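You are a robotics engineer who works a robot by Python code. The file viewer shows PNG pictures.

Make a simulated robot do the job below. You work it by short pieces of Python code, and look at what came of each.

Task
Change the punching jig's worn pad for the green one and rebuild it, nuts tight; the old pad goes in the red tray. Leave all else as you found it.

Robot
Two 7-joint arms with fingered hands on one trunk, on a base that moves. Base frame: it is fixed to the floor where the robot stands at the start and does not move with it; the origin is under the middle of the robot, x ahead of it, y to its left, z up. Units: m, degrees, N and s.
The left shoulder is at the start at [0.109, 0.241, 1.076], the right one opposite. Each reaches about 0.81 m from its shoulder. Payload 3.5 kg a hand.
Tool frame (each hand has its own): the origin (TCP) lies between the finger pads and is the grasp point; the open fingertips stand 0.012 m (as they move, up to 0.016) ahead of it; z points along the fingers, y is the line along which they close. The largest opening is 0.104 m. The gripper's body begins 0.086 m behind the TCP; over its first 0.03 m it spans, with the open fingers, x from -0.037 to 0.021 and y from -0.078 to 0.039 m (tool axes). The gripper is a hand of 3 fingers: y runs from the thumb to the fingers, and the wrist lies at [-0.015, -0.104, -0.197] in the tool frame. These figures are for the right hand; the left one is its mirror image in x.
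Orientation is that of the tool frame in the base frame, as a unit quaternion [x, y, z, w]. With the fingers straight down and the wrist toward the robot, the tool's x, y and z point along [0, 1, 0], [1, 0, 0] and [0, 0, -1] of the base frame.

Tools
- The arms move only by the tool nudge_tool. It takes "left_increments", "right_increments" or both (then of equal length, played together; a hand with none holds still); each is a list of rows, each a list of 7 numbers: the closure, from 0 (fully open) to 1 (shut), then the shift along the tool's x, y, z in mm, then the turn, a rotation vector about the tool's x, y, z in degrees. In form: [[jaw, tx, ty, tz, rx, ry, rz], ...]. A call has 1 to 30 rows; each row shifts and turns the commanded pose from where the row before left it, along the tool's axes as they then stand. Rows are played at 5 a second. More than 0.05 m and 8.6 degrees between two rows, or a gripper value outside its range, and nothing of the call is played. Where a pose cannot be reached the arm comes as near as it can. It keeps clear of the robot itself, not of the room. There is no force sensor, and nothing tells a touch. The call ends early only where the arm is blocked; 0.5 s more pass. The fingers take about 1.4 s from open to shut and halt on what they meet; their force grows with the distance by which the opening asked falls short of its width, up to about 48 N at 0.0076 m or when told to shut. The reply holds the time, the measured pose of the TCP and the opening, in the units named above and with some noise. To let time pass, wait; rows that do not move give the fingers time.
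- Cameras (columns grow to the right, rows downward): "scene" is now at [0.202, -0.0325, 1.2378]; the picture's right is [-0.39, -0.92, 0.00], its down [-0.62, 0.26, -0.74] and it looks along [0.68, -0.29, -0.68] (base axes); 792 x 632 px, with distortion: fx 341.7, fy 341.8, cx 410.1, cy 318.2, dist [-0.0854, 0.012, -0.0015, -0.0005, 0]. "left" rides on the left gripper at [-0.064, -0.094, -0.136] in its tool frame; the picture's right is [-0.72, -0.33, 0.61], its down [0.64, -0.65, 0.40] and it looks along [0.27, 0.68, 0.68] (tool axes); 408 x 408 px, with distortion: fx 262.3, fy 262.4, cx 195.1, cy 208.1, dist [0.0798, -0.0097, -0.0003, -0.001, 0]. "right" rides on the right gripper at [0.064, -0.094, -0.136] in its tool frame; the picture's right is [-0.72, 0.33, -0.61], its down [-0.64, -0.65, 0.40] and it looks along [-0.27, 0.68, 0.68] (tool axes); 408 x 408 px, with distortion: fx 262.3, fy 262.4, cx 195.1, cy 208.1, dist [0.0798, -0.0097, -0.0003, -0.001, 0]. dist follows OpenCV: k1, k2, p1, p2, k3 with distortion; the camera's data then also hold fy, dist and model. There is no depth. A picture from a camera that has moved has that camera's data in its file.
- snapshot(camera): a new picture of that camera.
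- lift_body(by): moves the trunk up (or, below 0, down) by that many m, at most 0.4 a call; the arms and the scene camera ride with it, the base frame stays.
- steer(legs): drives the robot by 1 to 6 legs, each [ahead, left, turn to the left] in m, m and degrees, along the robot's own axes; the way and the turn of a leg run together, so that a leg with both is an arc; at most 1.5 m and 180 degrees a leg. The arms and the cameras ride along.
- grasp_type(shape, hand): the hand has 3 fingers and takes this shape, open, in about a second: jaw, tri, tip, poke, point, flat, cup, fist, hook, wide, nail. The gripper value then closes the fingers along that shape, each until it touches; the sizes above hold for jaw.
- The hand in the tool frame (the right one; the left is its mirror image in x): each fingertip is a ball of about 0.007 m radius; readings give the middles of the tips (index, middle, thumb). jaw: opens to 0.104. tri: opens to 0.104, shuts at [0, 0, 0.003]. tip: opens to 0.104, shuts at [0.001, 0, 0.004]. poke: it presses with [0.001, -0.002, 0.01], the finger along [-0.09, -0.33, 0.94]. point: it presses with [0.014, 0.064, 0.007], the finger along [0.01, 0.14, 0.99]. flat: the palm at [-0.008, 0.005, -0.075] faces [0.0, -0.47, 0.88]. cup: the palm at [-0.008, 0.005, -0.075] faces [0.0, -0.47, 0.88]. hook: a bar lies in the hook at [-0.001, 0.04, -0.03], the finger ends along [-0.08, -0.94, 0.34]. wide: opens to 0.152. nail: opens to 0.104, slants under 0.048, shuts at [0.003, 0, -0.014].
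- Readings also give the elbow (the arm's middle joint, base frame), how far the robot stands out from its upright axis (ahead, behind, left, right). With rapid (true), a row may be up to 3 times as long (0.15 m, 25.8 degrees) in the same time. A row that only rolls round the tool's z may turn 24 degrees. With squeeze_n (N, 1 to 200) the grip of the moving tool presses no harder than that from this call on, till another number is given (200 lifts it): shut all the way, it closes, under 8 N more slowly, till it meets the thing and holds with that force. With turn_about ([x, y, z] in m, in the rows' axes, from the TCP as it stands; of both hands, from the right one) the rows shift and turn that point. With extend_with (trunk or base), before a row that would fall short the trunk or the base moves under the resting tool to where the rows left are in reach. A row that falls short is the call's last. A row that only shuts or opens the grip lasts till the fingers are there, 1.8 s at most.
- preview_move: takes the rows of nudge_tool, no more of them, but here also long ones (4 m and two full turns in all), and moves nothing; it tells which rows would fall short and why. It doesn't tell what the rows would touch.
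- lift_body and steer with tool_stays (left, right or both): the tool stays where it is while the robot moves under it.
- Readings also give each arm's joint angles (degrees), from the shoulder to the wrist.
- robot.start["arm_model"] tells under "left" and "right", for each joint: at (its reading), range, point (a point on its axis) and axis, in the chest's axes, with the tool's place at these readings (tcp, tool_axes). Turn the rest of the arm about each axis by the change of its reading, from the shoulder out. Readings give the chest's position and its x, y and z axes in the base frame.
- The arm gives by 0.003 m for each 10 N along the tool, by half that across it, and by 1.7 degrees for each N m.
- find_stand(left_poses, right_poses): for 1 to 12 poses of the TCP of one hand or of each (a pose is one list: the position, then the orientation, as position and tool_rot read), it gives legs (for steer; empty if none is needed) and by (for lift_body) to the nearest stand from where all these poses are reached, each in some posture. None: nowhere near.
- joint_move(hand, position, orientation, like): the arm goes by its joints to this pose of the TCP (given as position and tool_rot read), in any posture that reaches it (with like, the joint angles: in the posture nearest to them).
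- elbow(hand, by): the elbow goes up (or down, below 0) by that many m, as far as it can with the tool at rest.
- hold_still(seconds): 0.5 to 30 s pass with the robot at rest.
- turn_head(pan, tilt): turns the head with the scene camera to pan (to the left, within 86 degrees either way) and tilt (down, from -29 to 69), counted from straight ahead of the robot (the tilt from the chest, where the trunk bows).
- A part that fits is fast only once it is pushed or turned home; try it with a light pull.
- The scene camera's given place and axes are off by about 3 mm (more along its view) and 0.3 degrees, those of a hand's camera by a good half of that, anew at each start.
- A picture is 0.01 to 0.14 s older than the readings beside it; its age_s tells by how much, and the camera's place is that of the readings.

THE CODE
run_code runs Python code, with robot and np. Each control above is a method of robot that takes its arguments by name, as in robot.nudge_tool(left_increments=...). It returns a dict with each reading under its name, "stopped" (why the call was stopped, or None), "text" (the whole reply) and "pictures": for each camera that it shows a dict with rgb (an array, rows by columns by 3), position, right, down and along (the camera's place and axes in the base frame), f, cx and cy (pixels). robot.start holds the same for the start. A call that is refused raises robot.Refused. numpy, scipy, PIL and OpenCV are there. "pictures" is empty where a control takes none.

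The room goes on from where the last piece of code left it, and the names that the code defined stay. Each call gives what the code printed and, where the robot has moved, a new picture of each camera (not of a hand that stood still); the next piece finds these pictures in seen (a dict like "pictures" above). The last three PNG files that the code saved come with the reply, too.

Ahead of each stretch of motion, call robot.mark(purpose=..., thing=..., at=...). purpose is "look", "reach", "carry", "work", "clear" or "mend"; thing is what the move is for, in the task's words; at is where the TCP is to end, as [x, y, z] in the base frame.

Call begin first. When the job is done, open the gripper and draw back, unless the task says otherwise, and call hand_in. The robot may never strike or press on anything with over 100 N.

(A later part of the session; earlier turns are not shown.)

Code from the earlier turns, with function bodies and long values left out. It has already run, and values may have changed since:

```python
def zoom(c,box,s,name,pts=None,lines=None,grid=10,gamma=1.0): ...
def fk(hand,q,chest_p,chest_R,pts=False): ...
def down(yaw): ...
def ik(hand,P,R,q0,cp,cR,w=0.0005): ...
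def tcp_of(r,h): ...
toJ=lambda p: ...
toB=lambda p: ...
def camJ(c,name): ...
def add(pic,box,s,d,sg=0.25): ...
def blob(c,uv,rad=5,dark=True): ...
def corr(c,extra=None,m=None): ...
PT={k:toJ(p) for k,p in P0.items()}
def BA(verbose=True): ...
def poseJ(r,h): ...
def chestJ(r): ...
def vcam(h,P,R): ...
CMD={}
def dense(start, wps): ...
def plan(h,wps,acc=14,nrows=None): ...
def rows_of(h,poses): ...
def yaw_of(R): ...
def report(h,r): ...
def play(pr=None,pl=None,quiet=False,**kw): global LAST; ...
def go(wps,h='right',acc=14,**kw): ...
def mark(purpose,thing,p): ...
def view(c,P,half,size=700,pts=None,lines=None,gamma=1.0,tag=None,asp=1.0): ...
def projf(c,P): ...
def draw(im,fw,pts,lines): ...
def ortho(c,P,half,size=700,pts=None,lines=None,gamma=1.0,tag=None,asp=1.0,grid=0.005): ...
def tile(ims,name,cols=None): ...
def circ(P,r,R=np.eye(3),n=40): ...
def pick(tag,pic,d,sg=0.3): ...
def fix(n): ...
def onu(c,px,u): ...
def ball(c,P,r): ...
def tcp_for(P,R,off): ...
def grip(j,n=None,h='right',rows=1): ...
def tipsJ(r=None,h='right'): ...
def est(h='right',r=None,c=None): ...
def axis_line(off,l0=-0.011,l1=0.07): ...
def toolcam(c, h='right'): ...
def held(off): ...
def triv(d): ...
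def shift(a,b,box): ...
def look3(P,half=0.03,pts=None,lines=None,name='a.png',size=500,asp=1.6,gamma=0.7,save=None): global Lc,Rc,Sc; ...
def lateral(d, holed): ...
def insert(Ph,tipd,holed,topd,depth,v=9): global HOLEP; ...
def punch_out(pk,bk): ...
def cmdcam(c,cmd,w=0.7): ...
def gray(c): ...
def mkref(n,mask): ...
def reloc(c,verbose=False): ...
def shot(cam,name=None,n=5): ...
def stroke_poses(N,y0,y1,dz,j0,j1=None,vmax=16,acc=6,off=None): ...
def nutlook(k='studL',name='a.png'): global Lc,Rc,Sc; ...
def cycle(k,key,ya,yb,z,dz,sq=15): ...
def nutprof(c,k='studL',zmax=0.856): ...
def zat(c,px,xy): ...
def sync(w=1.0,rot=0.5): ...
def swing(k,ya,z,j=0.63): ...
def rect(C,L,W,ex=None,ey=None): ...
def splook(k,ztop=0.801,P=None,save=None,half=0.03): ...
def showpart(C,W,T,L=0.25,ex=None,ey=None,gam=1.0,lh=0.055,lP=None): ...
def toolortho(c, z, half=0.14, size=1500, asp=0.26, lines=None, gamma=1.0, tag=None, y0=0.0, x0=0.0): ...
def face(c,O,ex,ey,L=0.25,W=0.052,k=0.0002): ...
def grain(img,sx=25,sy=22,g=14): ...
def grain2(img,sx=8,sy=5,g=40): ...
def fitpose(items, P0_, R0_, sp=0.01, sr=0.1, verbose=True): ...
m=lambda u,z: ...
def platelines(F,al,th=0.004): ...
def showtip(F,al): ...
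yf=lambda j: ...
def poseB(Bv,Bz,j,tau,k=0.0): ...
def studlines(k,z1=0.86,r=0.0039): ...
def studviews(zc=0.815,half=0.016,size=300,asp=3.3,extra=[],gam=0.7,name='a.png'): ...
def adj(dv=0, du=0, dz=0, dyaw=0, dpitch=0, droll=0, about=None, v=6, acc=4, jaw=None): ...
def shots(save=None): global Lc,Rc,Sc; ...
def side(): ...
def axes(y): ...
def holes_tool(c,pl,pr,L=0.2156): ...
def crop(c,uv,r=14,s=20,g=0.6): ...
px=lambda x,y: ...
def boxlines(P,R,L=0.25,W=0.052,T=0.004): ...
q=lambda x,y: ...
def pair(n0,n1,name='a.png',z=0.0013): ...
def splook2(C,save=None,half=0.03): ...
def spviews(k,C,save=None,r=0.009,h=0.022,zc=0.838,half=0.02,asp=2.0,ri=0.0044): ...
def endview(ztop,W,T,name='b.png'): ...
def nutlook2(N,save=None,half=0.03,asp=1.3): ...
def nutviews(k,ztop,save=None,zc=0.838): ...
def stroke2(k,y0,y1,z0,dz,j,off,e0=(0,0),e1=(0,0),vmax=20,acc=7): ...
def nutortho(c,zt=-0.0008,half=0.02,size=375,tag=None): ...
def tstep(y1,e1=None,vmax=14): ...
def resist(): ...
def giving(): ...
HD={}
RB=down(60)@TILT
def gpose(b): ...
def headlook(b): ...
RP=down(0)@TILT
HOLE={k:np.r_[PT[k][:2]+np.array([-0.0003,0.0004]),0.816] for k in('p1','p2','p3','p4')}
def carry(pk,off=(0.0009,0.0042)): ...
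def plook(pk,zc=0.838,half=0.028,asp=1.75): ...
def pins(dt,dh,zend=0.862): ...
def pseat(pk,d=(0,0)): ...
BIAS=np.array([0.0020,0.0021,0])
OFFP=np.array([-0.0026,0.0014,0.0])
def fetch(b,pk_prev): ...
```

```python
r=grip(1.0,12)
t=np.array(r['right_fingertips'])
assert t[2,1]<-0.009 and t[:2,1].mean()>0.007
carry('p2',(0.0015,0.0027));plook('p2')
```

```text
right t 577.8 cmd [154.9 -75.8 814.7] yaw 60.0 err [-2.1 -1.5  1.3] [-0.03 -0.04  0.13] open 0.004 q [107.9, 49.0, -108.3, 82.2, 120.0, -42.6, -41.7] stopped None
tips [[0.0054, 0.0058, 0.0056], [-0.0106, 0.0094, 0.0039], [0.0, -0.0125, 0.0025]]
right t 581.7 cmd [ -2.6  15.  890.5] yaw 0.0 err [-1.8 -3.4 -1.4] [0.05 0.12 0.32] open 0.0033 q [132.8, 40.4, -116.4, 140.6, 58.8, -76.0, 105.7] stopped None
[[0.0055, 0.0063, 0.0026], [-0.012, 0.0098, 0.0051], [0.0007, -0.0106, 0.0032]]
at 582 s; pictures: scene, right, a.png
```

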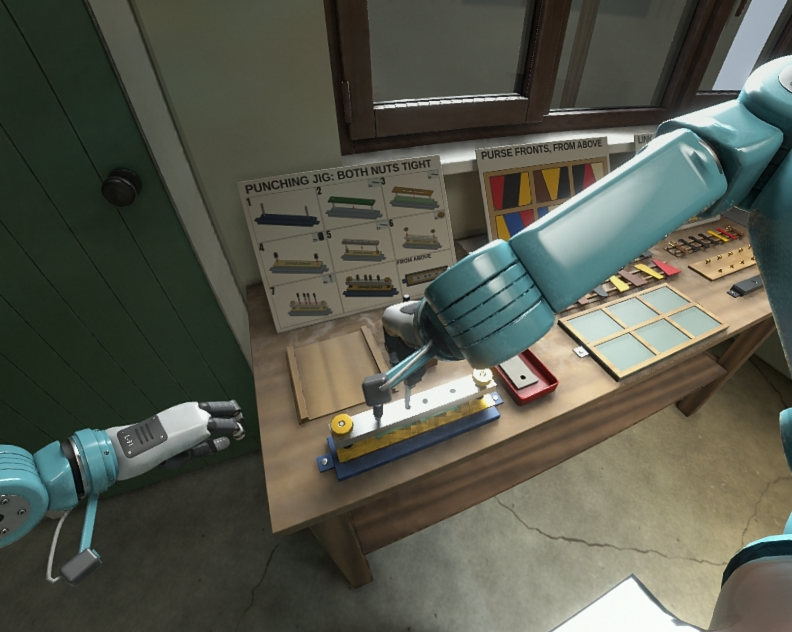

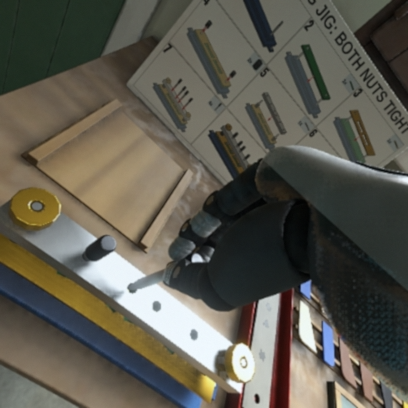

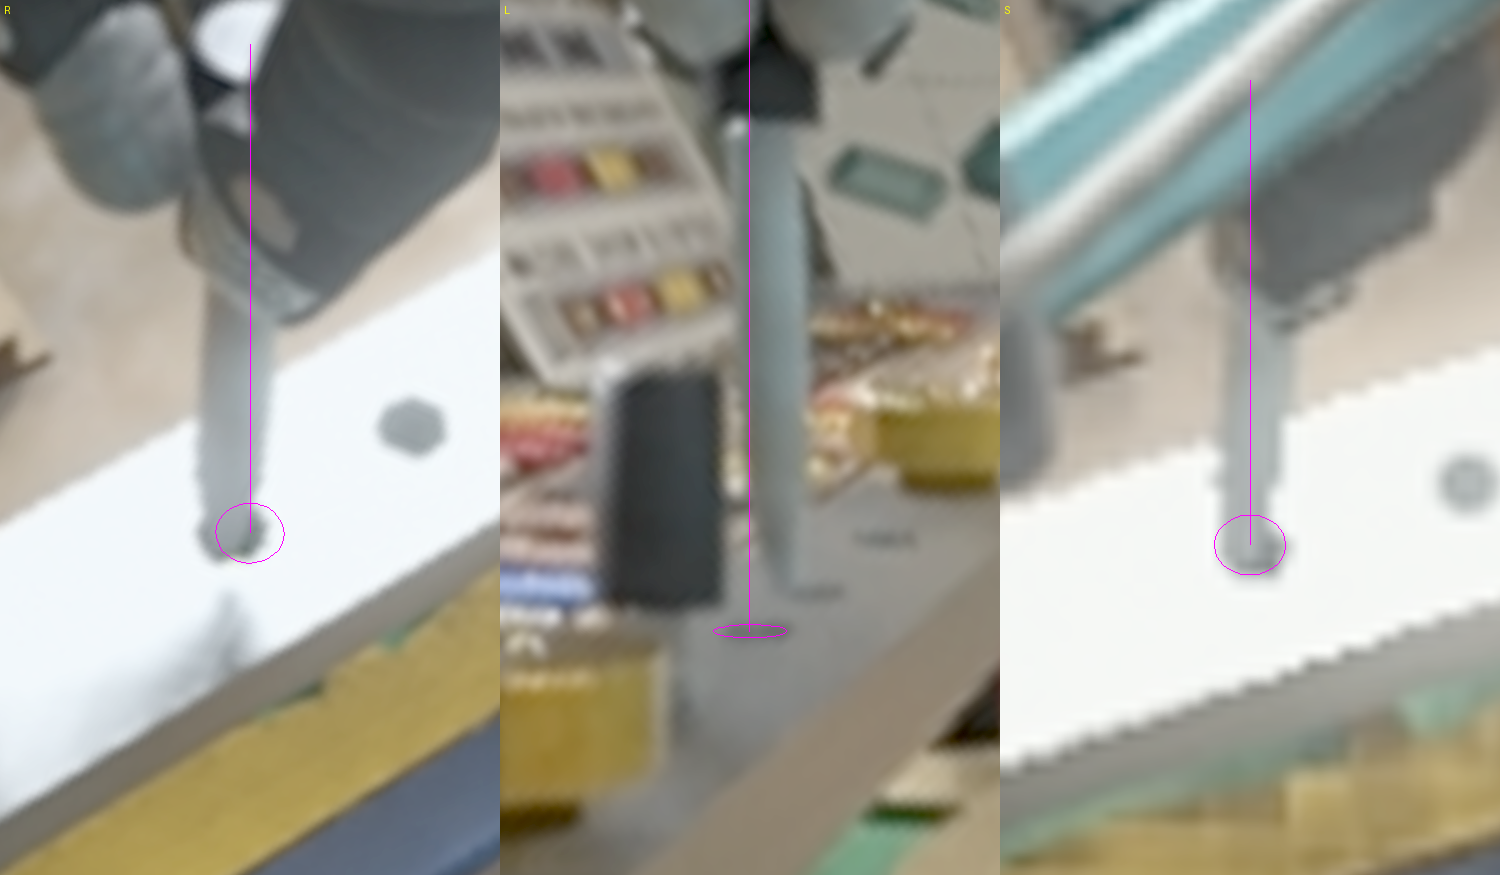

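```python
HOLEP=HOLE['p2']
holed={'R':(232,533),'L':(260,631),'S':(253,548)}
dt=lateral({'R':(227,535),'L':(283,595),'S':(245,535)},holed)*1e3
dh=lateral({'R':(243,60),'L':(266,100),'S':(264,250)},holed)*1e3
print(dt,dh)
P=CMD['right'][0].copy()
play([(P-dt*1e-3*0.6,RP,1.0),(P-dt*1e-3-[0,0,0.0008],RP,1.0)])
plook('p2',zc=0.826,half=0.018)
```

```text
[-3.1981  2.7116  0.    ] [-0.4003 -1.4949  0.    ]
right t 582.6 cmd [  0.6  12.3 889.7] yaw 0.0 err [-2.5 -2.2 -0.3] [0.14 0.05 0.32] open 0.0044 q [132.7, 41.3, -116.7, 140.1, 58.6, -75.4, 104.5] stopped None
[[0.0055, 0.0063, 0.0026], [-0.0104, 0.0106, 0.0042], [0.0007, -0.0106, 0.0032]]
at 583 s; pictures: scene, right, a.png
```

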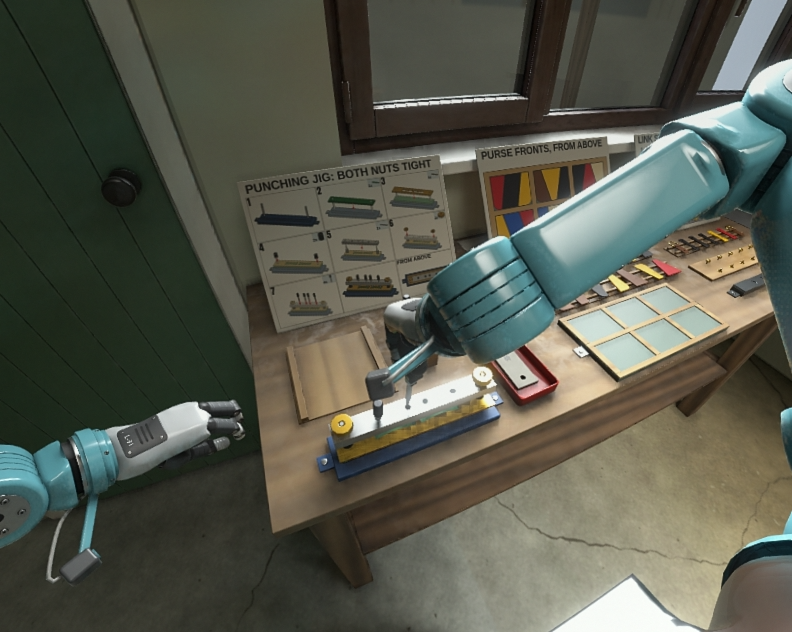

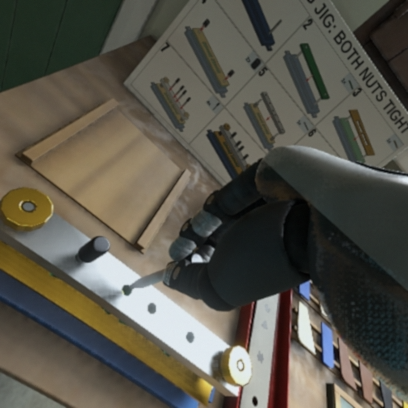

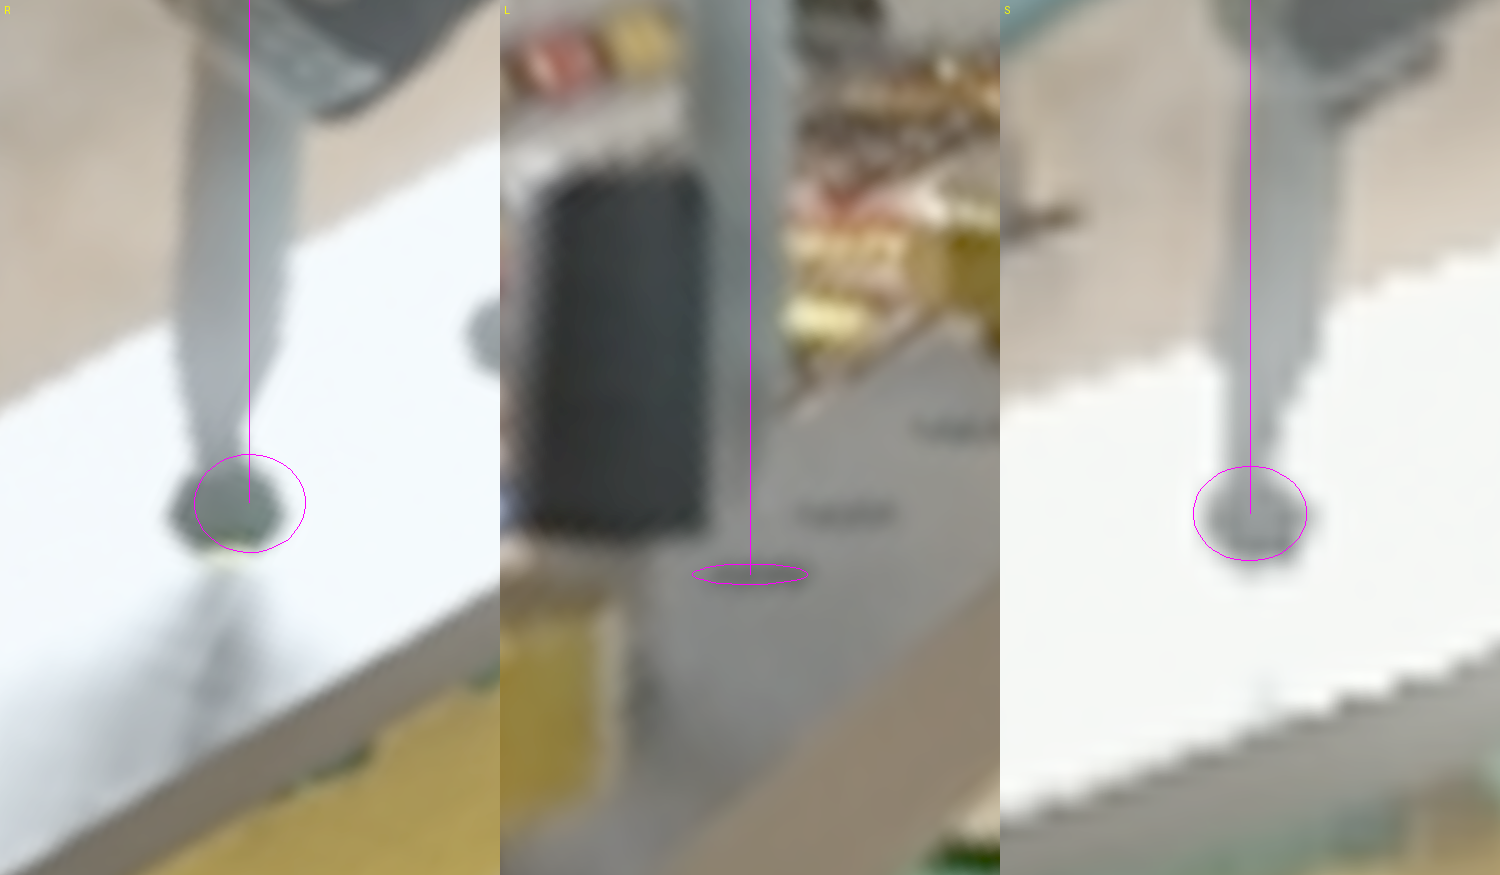

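```python
def pins(dt,dh,zend=0.862,h=5):
    P=CMD['right'][0].copy();dt=np.r_[dt,0]*1e-3;dh=np.r_[dh,0]*1e-3
    go([dict(p=P-dt-[0,0,(h-3)*1e-3],v=4,r=0.001),dict(p=P-dt-[0,0,(h+6)*1e-3],v=5,r=0.002),dict(p=P-dh-[0,0,(h+16)*1e-3],v=5,r=0.003),dict(p=np.r_[(P-dh)[:2],zend],v=7)],acc=5)
pins((0.8,0.4),(3.2,-3.0));plook('p2',zc=0.825)
```

```text
right t 584.4 cmd [ -2.6  15.3 862. ] yaw 0.0 err [-2.4 -2.8  0.4] [0.14 0.05 0.32] open 0.0021 q [128.0, 39.4, -119.3, 140.2, 51.8, -75.8, 108.6] stopped None
[[0.0066, 0.0058, 0.0046], [-0.0118, 0.0096, 0.0056], [0.0007, -0.0106, 0.0032]]
at 584 s; pictures: scene, right, a.png
```

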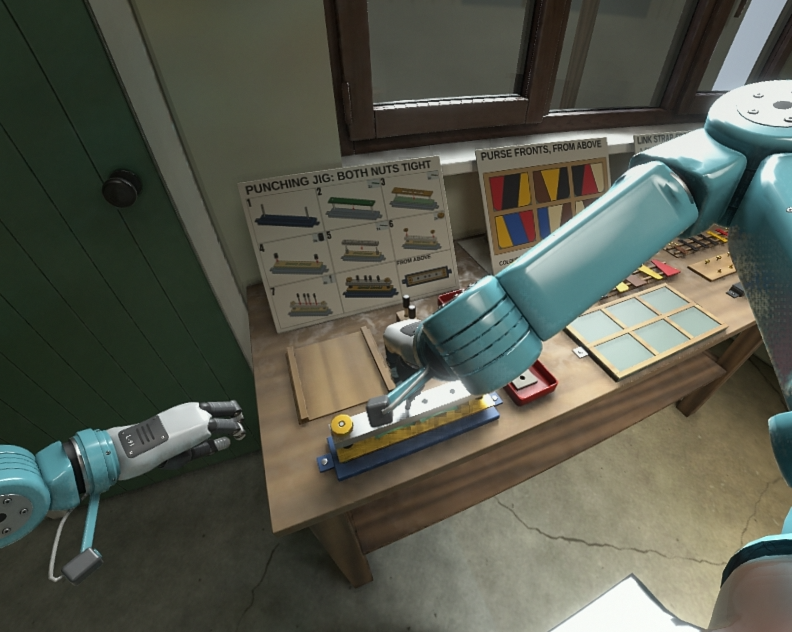

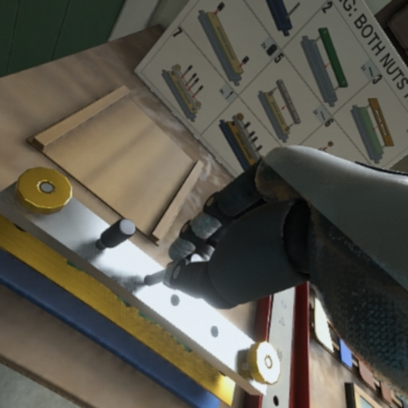

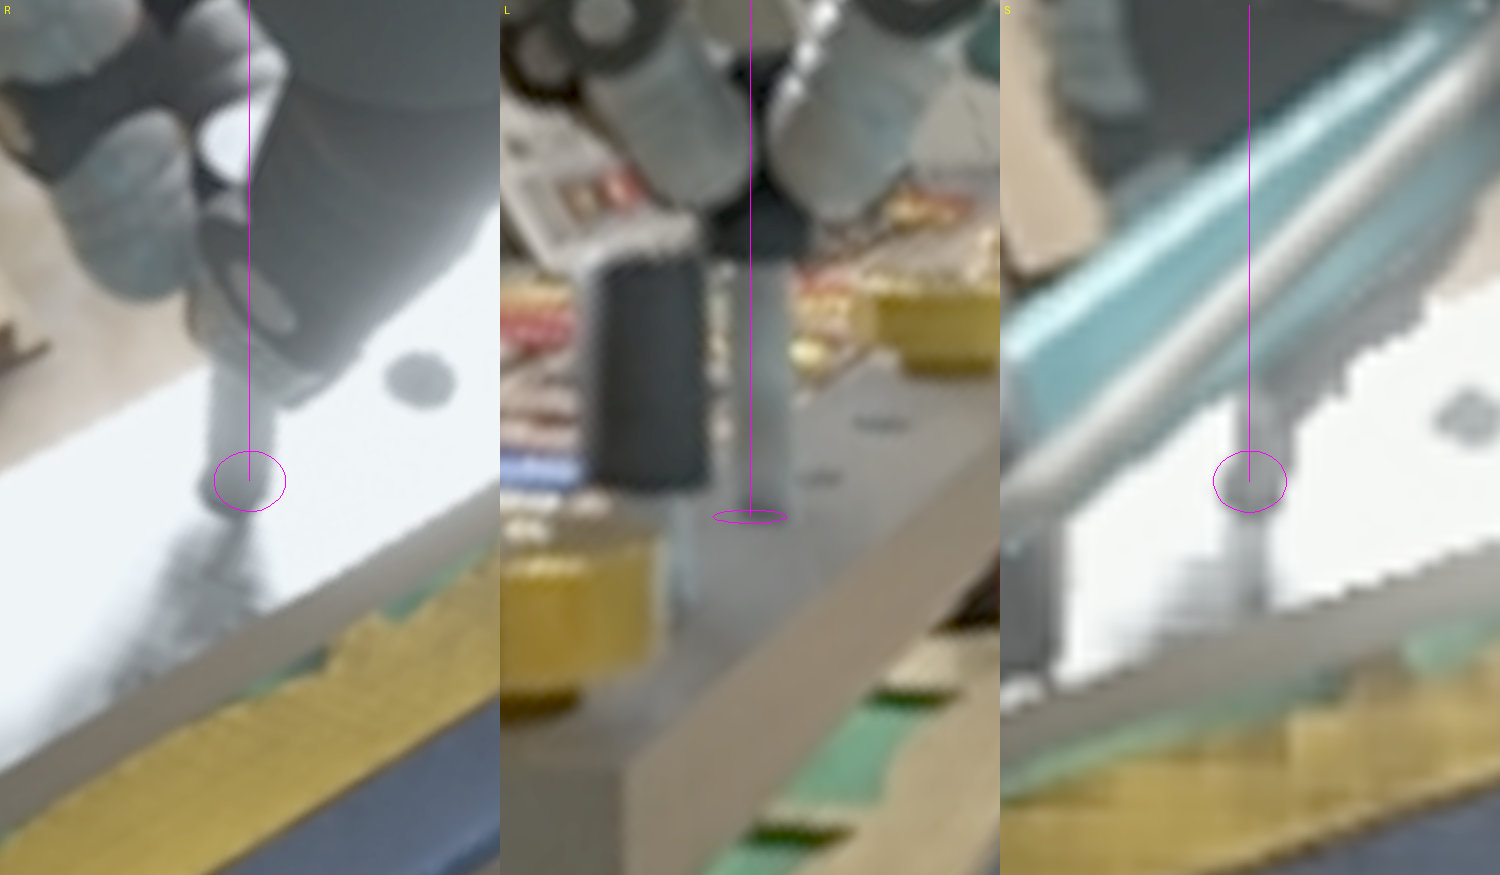

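```python
pseat('p2',(0.0,1.6))
```

```text
right t 586.5 cmd [ -2.6  16.9 842.8] yaw 0.0 err [-1.2 -3.4 -0.3] [0.05 0.12 0.32] open 0.0225 q [125.6, 38.0, -121.4, 139.7, 47.9, -75.6, 110.9] stopped None
[[0.0048, 0.0194, 0.0038], [-0.011, 0.0184, 0.0042], [0.0013, -0.0194, 0.0046]]
at 587 s; pictures: scene, right, a.png
```

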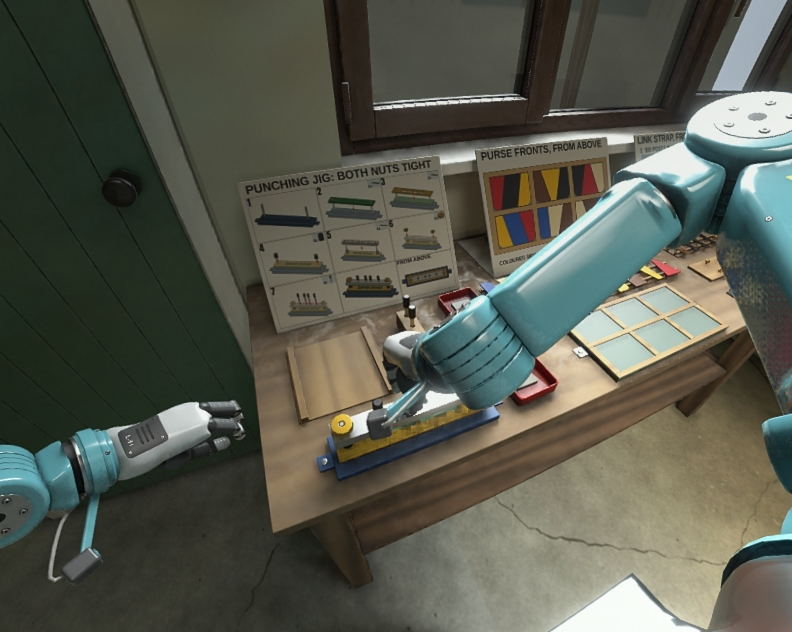

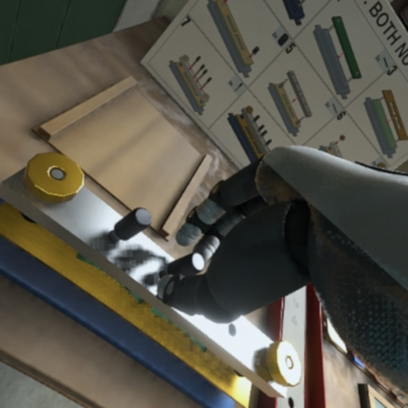

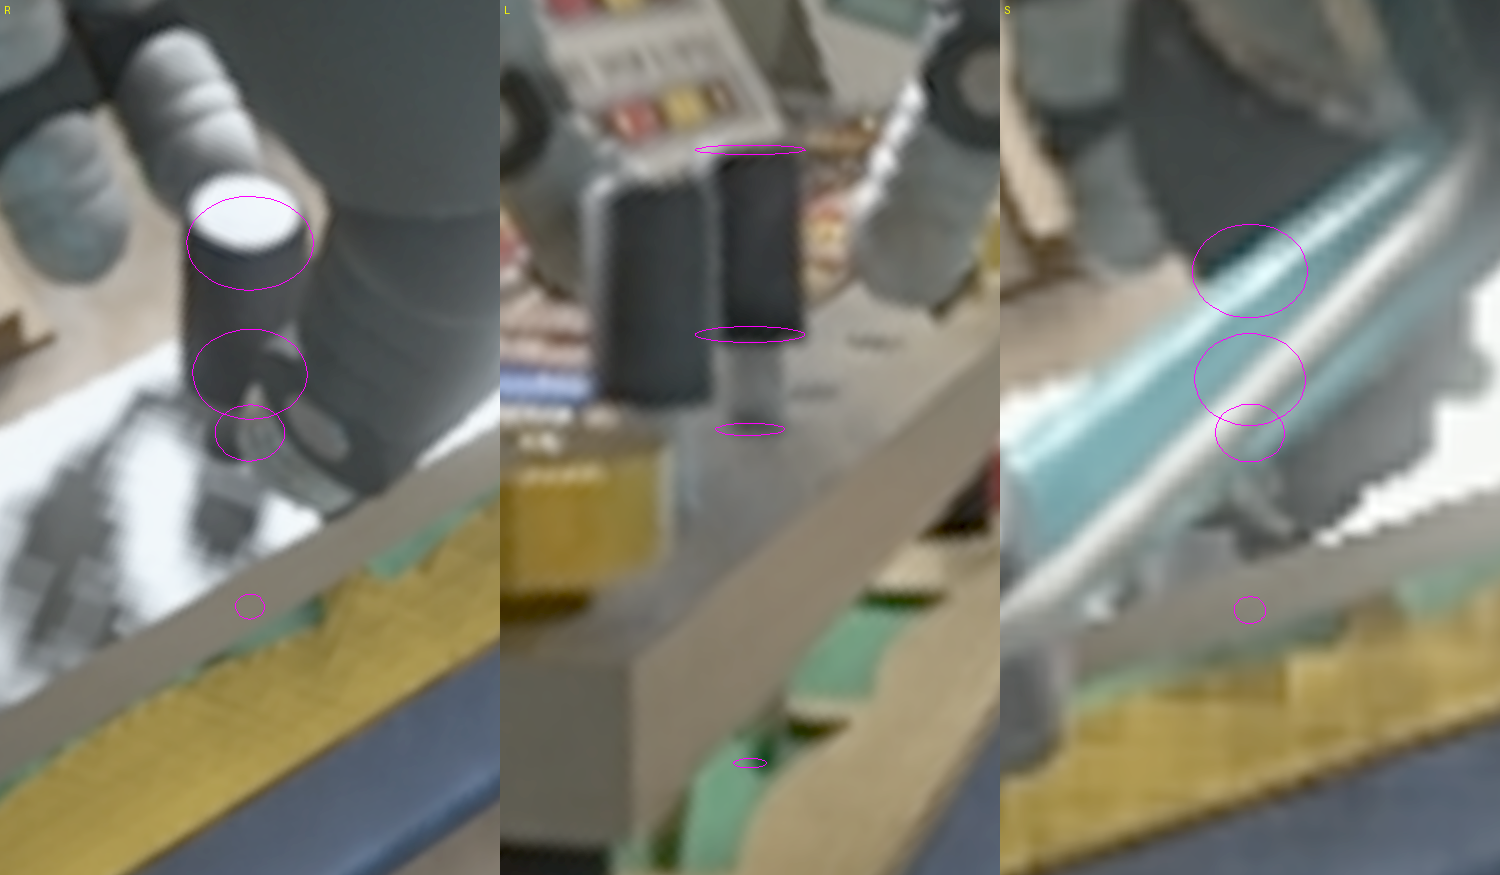

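```python
OFFP=np.array([-0.0012,0.0018,0.0])
fetch('b3','p2')
```

```text
right t 590.1 cmd [187.5 -77.6 814.7] yaw 60.0 err [-1.4 -2.2 -0.7] [-0.15 -0.02  0.12] open 0.0228 q [105.7, 43.3, -105.8, 70.7, 124.2, -46.3, -47.8] stopped None
[[0.0048, 0.0194, 0.0038], [-0.011, 0.0184, 0.0042], [0.0013, -0.0194, 0.0046]]
at 590 s; pictures: scene, right, a.png, b.png
```

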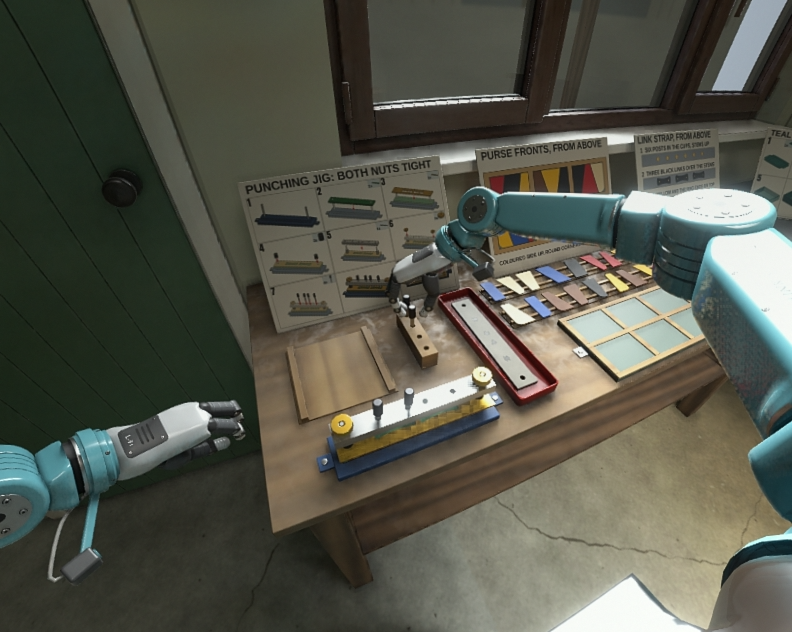

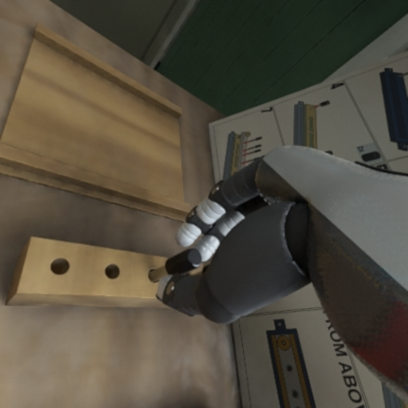

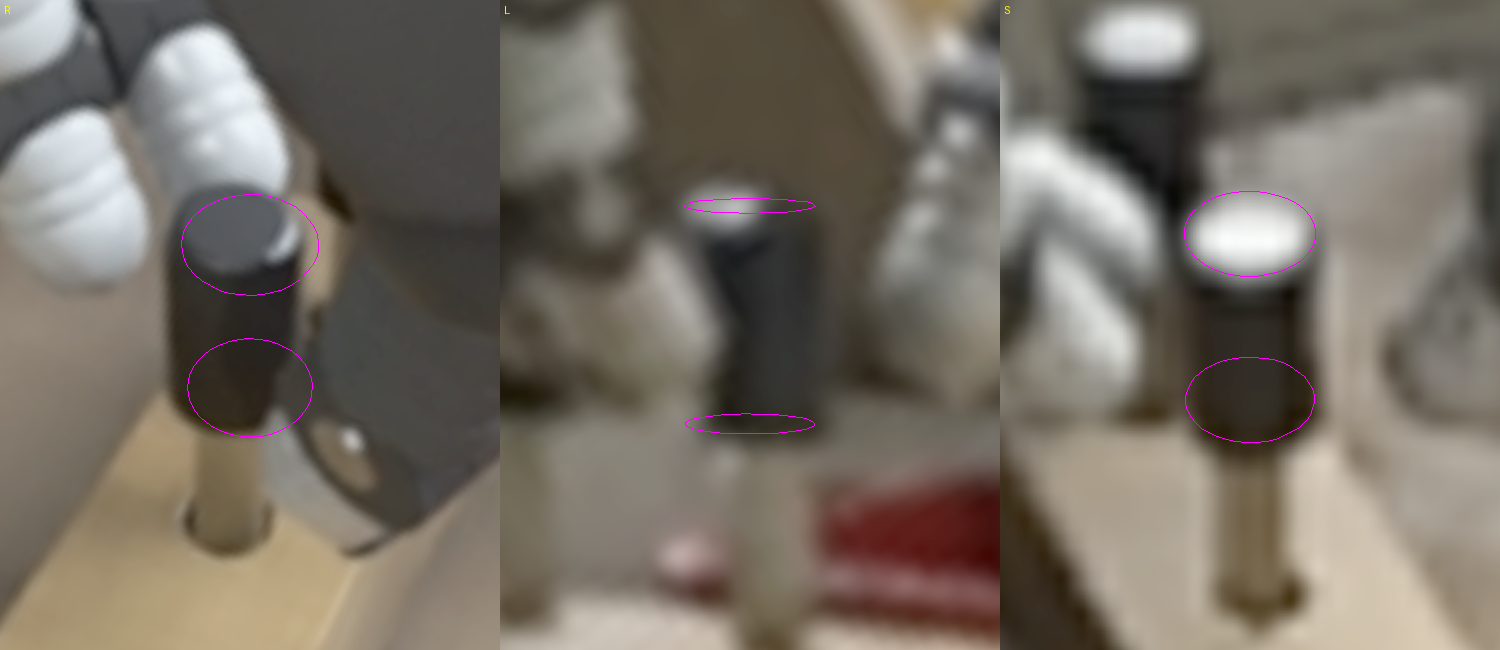

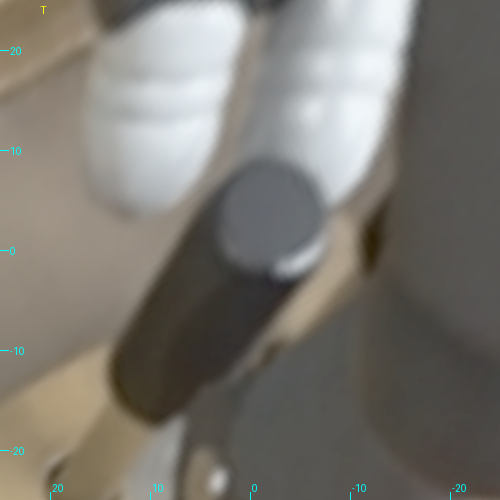

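```python
r=grip(1.0,12)
t=np.array(r['right_fingertips'])
assert t[2,1]<-0.009 and t[:2,1].mean()>0.007
carry('p3',(0.0030,0.0005));plook('p3')
```

```text
right t 591.6 cmd [187.5 -77.6 814.7] yaw 60.0 err [-1.5 -2.1 -0.6] [-0.15 -0.02  0.12] open 0.0044 q [105.7, 43.3, -105.8, 70.7, 124.2, -46.3, -47.7] stopped None
tips [[0.0054, 0.0096, 0.0039], [-0.0114, 0.0104, 0.0037], [-0.0006, -0.0088, 0.003]]
Traceback (most recent call last):
  File "code183", line 3, in <module>
    assert t[2,1]<-0.009 and t[:2,1].mean()>0.007
           ^^^^^^^^^^^^^^^^^^^^^^^^^^^^^^^^^^^^^^
AssertionError
at 592 s; pictures: scene, right
```

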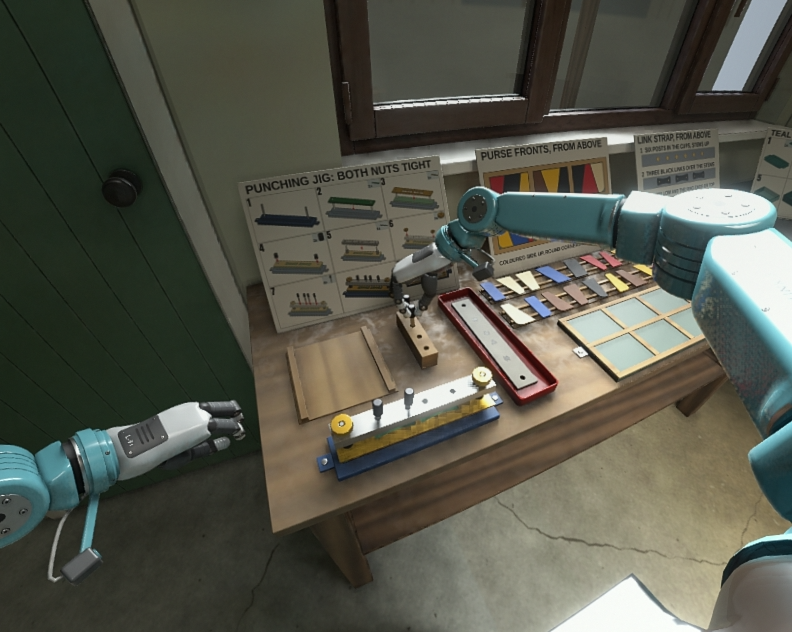

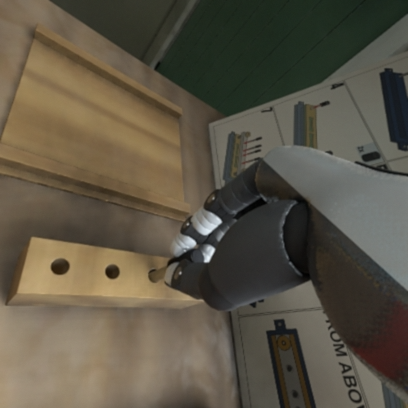

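```python
headlook('b3')
```

```text
[[0.0054, 0.0096, 0.0039], [-0.0114, 0.0104, 0.0037], [-0.0006, -0.0088, 0.003]]
at 592 s; pictures: a.png, b.png
```

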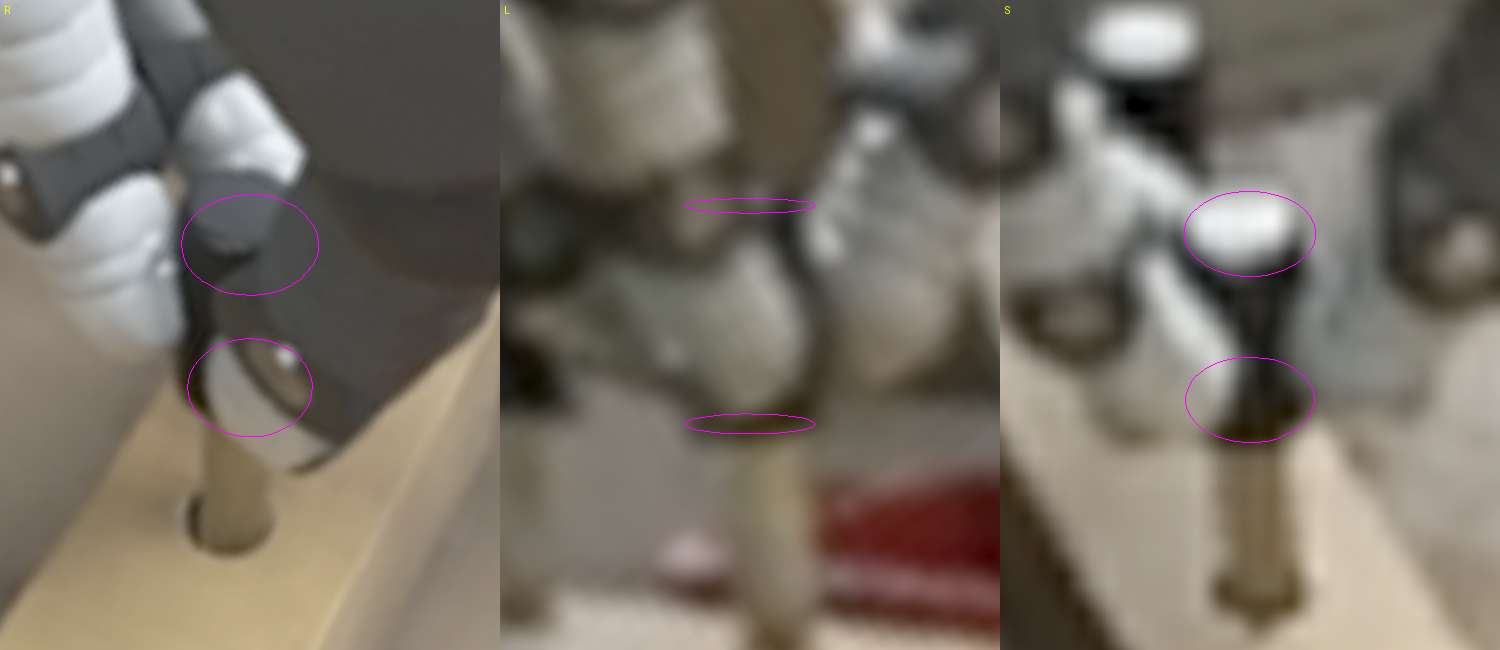

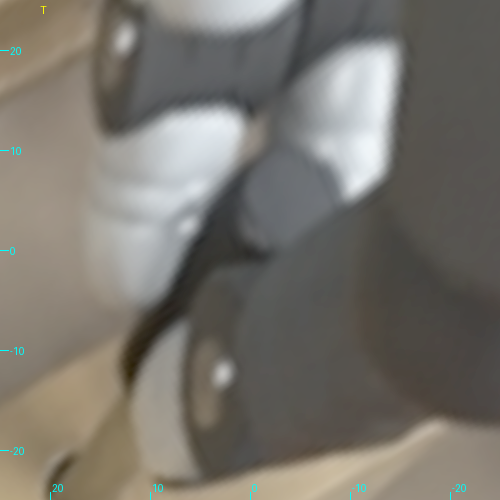

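```python
carry('p3',(0.0027,0.0003));plook('p3')
```

```text
right t 595.3 cmd [ -2.2 -14.3 890.5] yaw 0.0 err [-3.  -1.7 -0.6] [-0.27  0.09  0.31] open 0.0037 q [134.3, 47.1, -119.7, 142.2, 57.0, -73.8, 101.2] stopped None
[[0.0054, 0.0096, 0.0039], [-0.0114, 0.0104, 0.0037], [-0.0001, -0.0102, 0.0025]]
at 595 s; pictures: scene, right, a.png
```

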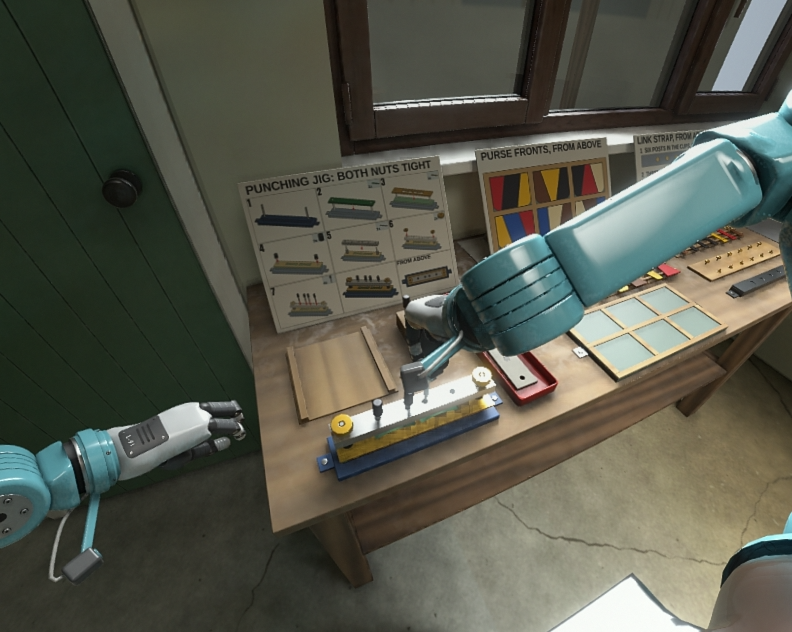

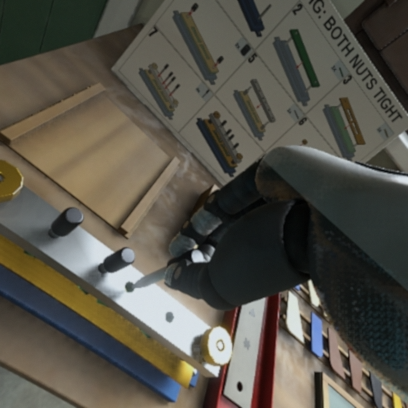

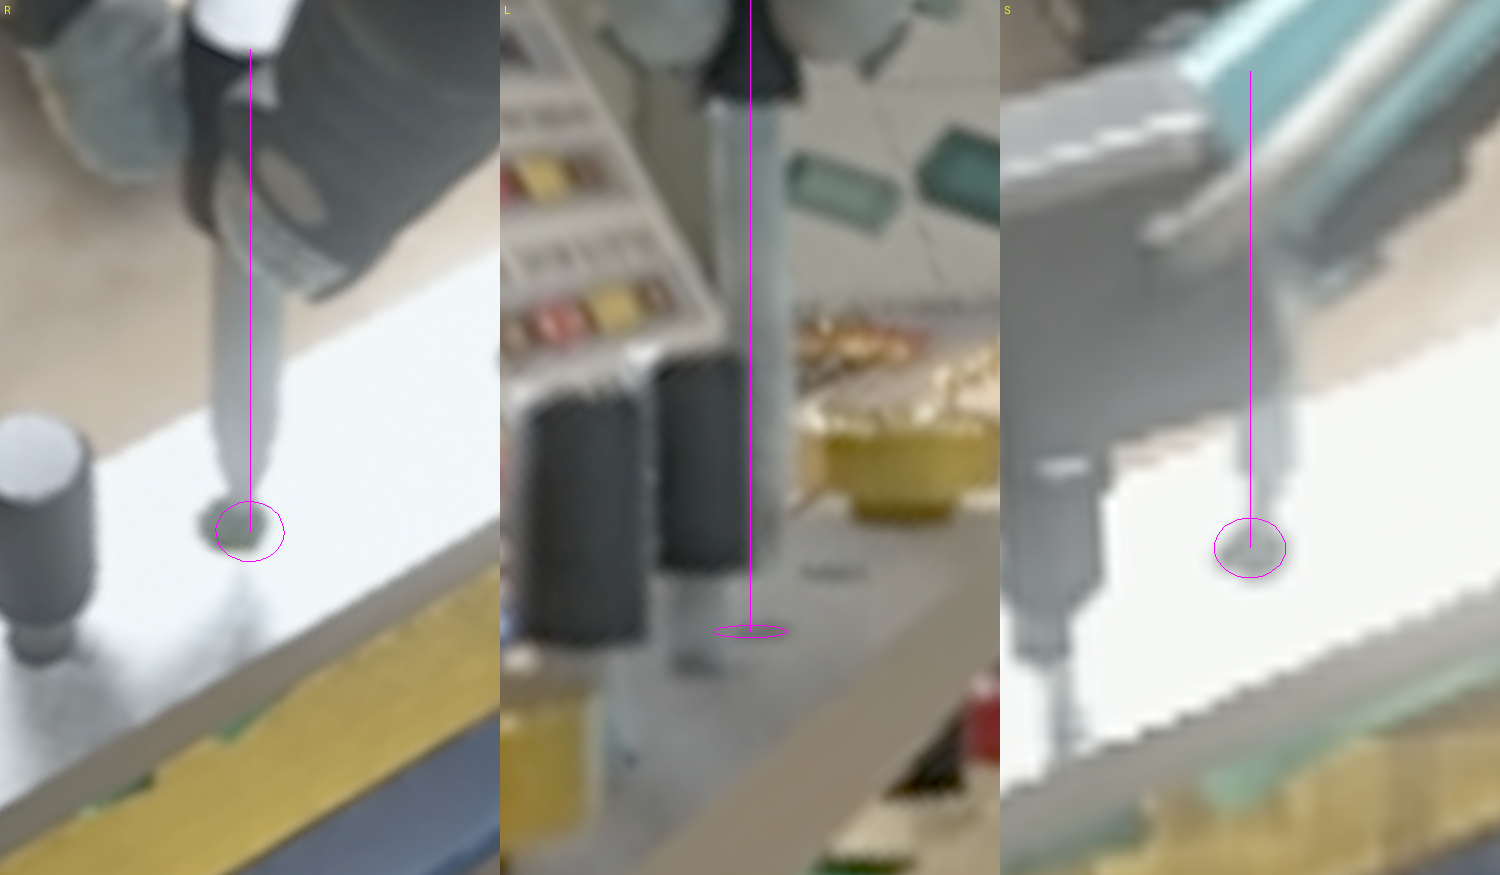

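```python
HOLEP=HOLE['p3']
holed={'R':(232,524),'L':(261,631),'S':(251,553)}
dt=lateral({'R':(243,505),'L':(264,570),'S':(263,515)},holed)*1e3
dh=lateral({'R':(245,30),'L':(251,90),'S':(275,250)},holed)*1e3
print(dt,dh)
assert np.abs(dt).max()<2.6
pins(dt[:2],dh[:2],h=6);plook('p3',zc=0.825)
```

```text
[-0.0154 -1.5739  0.    ] [ 1.9018 -3.4144  0.    ]
right t 597.0 cmd [ -4.1 -10.9 862. ] yaw 0.0 err [-0.9 -3.6 -0.5] [-0.11  0.1   0.31] open 0.0051 q [129.1, 45.6, -121.5, 142.2, 50.1, -74.3, 104.7] stopped None
[[0.0054, 0.0096, 0.0039], [-0.0115, 0.0094, 0.0025], [0.001, -0.0097, 0.003]]
at 597 s; pictures: scene, right, a.png
```

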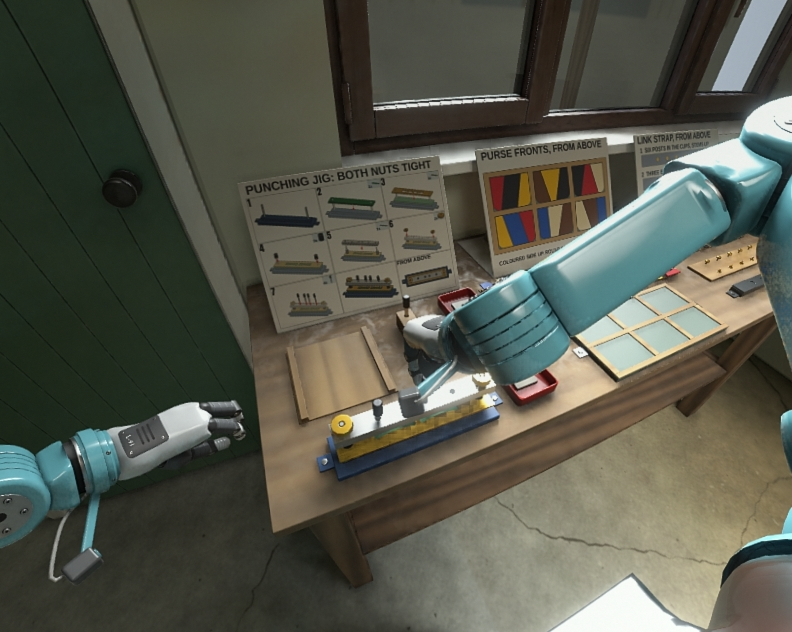

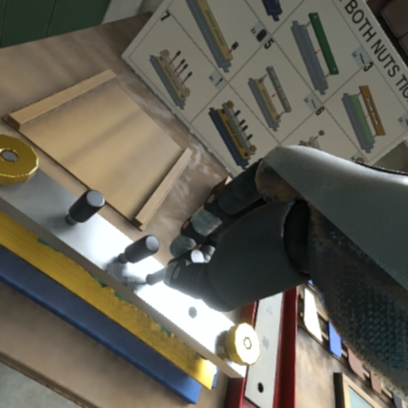

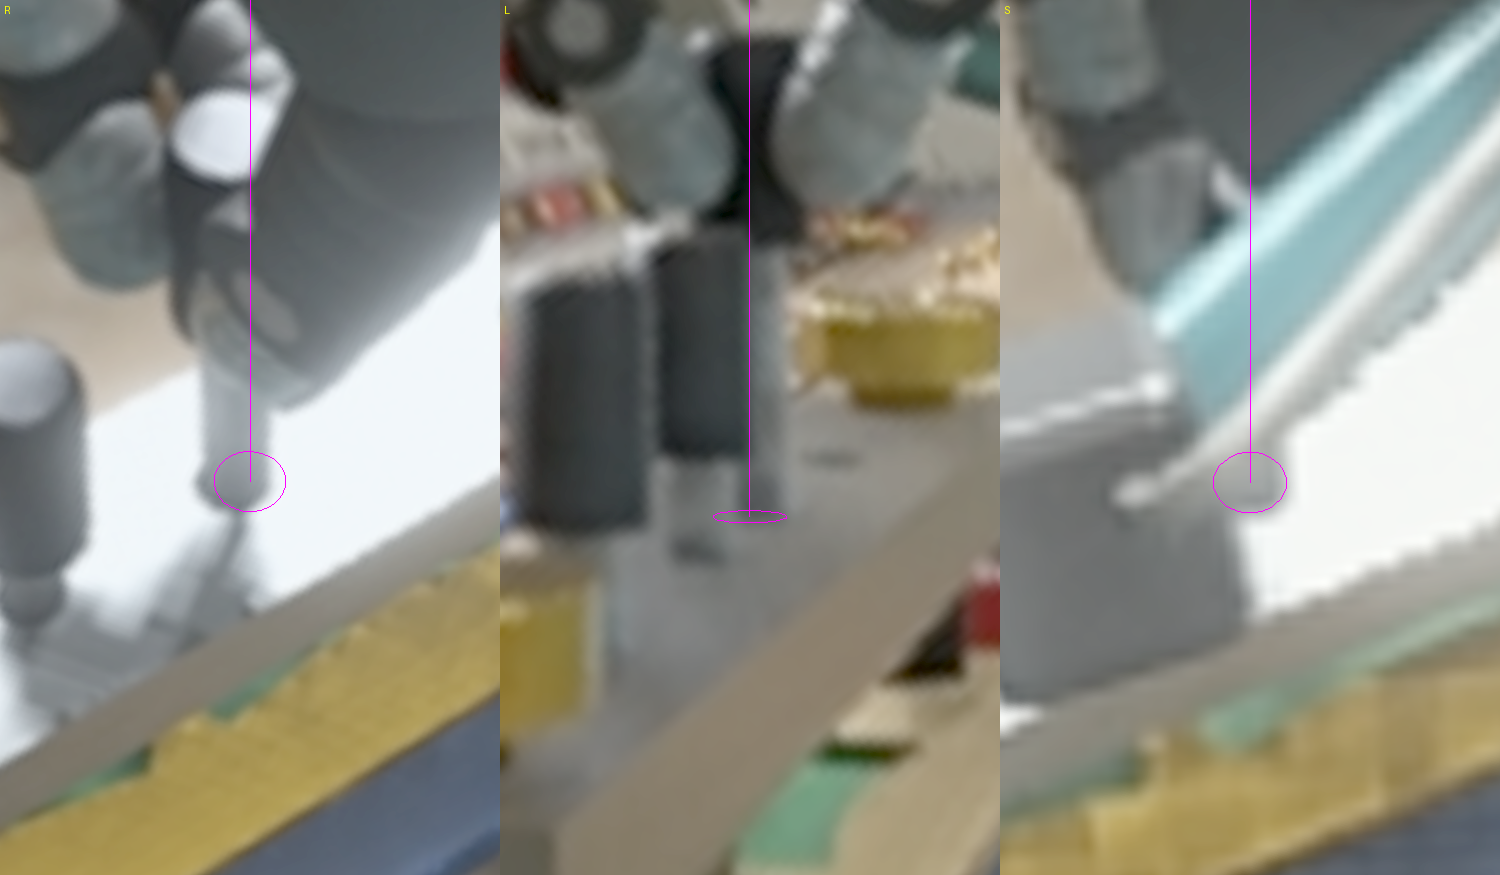

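```python
pseat('p3',(-0.7,0.4))
```

```text
right t 599.1 cmd [ -4.8 -10.5 842.8] yaw 0.0 err [-2.5 -2.4 -0.3] [-0.2   0.18  0.31] open 0.021 q [126.1, 44.6, -123.6, 141.7, 45.4, -74.1, 107.0] stopped None
[[0.0058, 0.0179, 0.0047], [-0.011, 0.0184, 0.0039], [0.0001, -0.0197, 0.0029]]
at 599 s; pictures: scene, right, a.png
```

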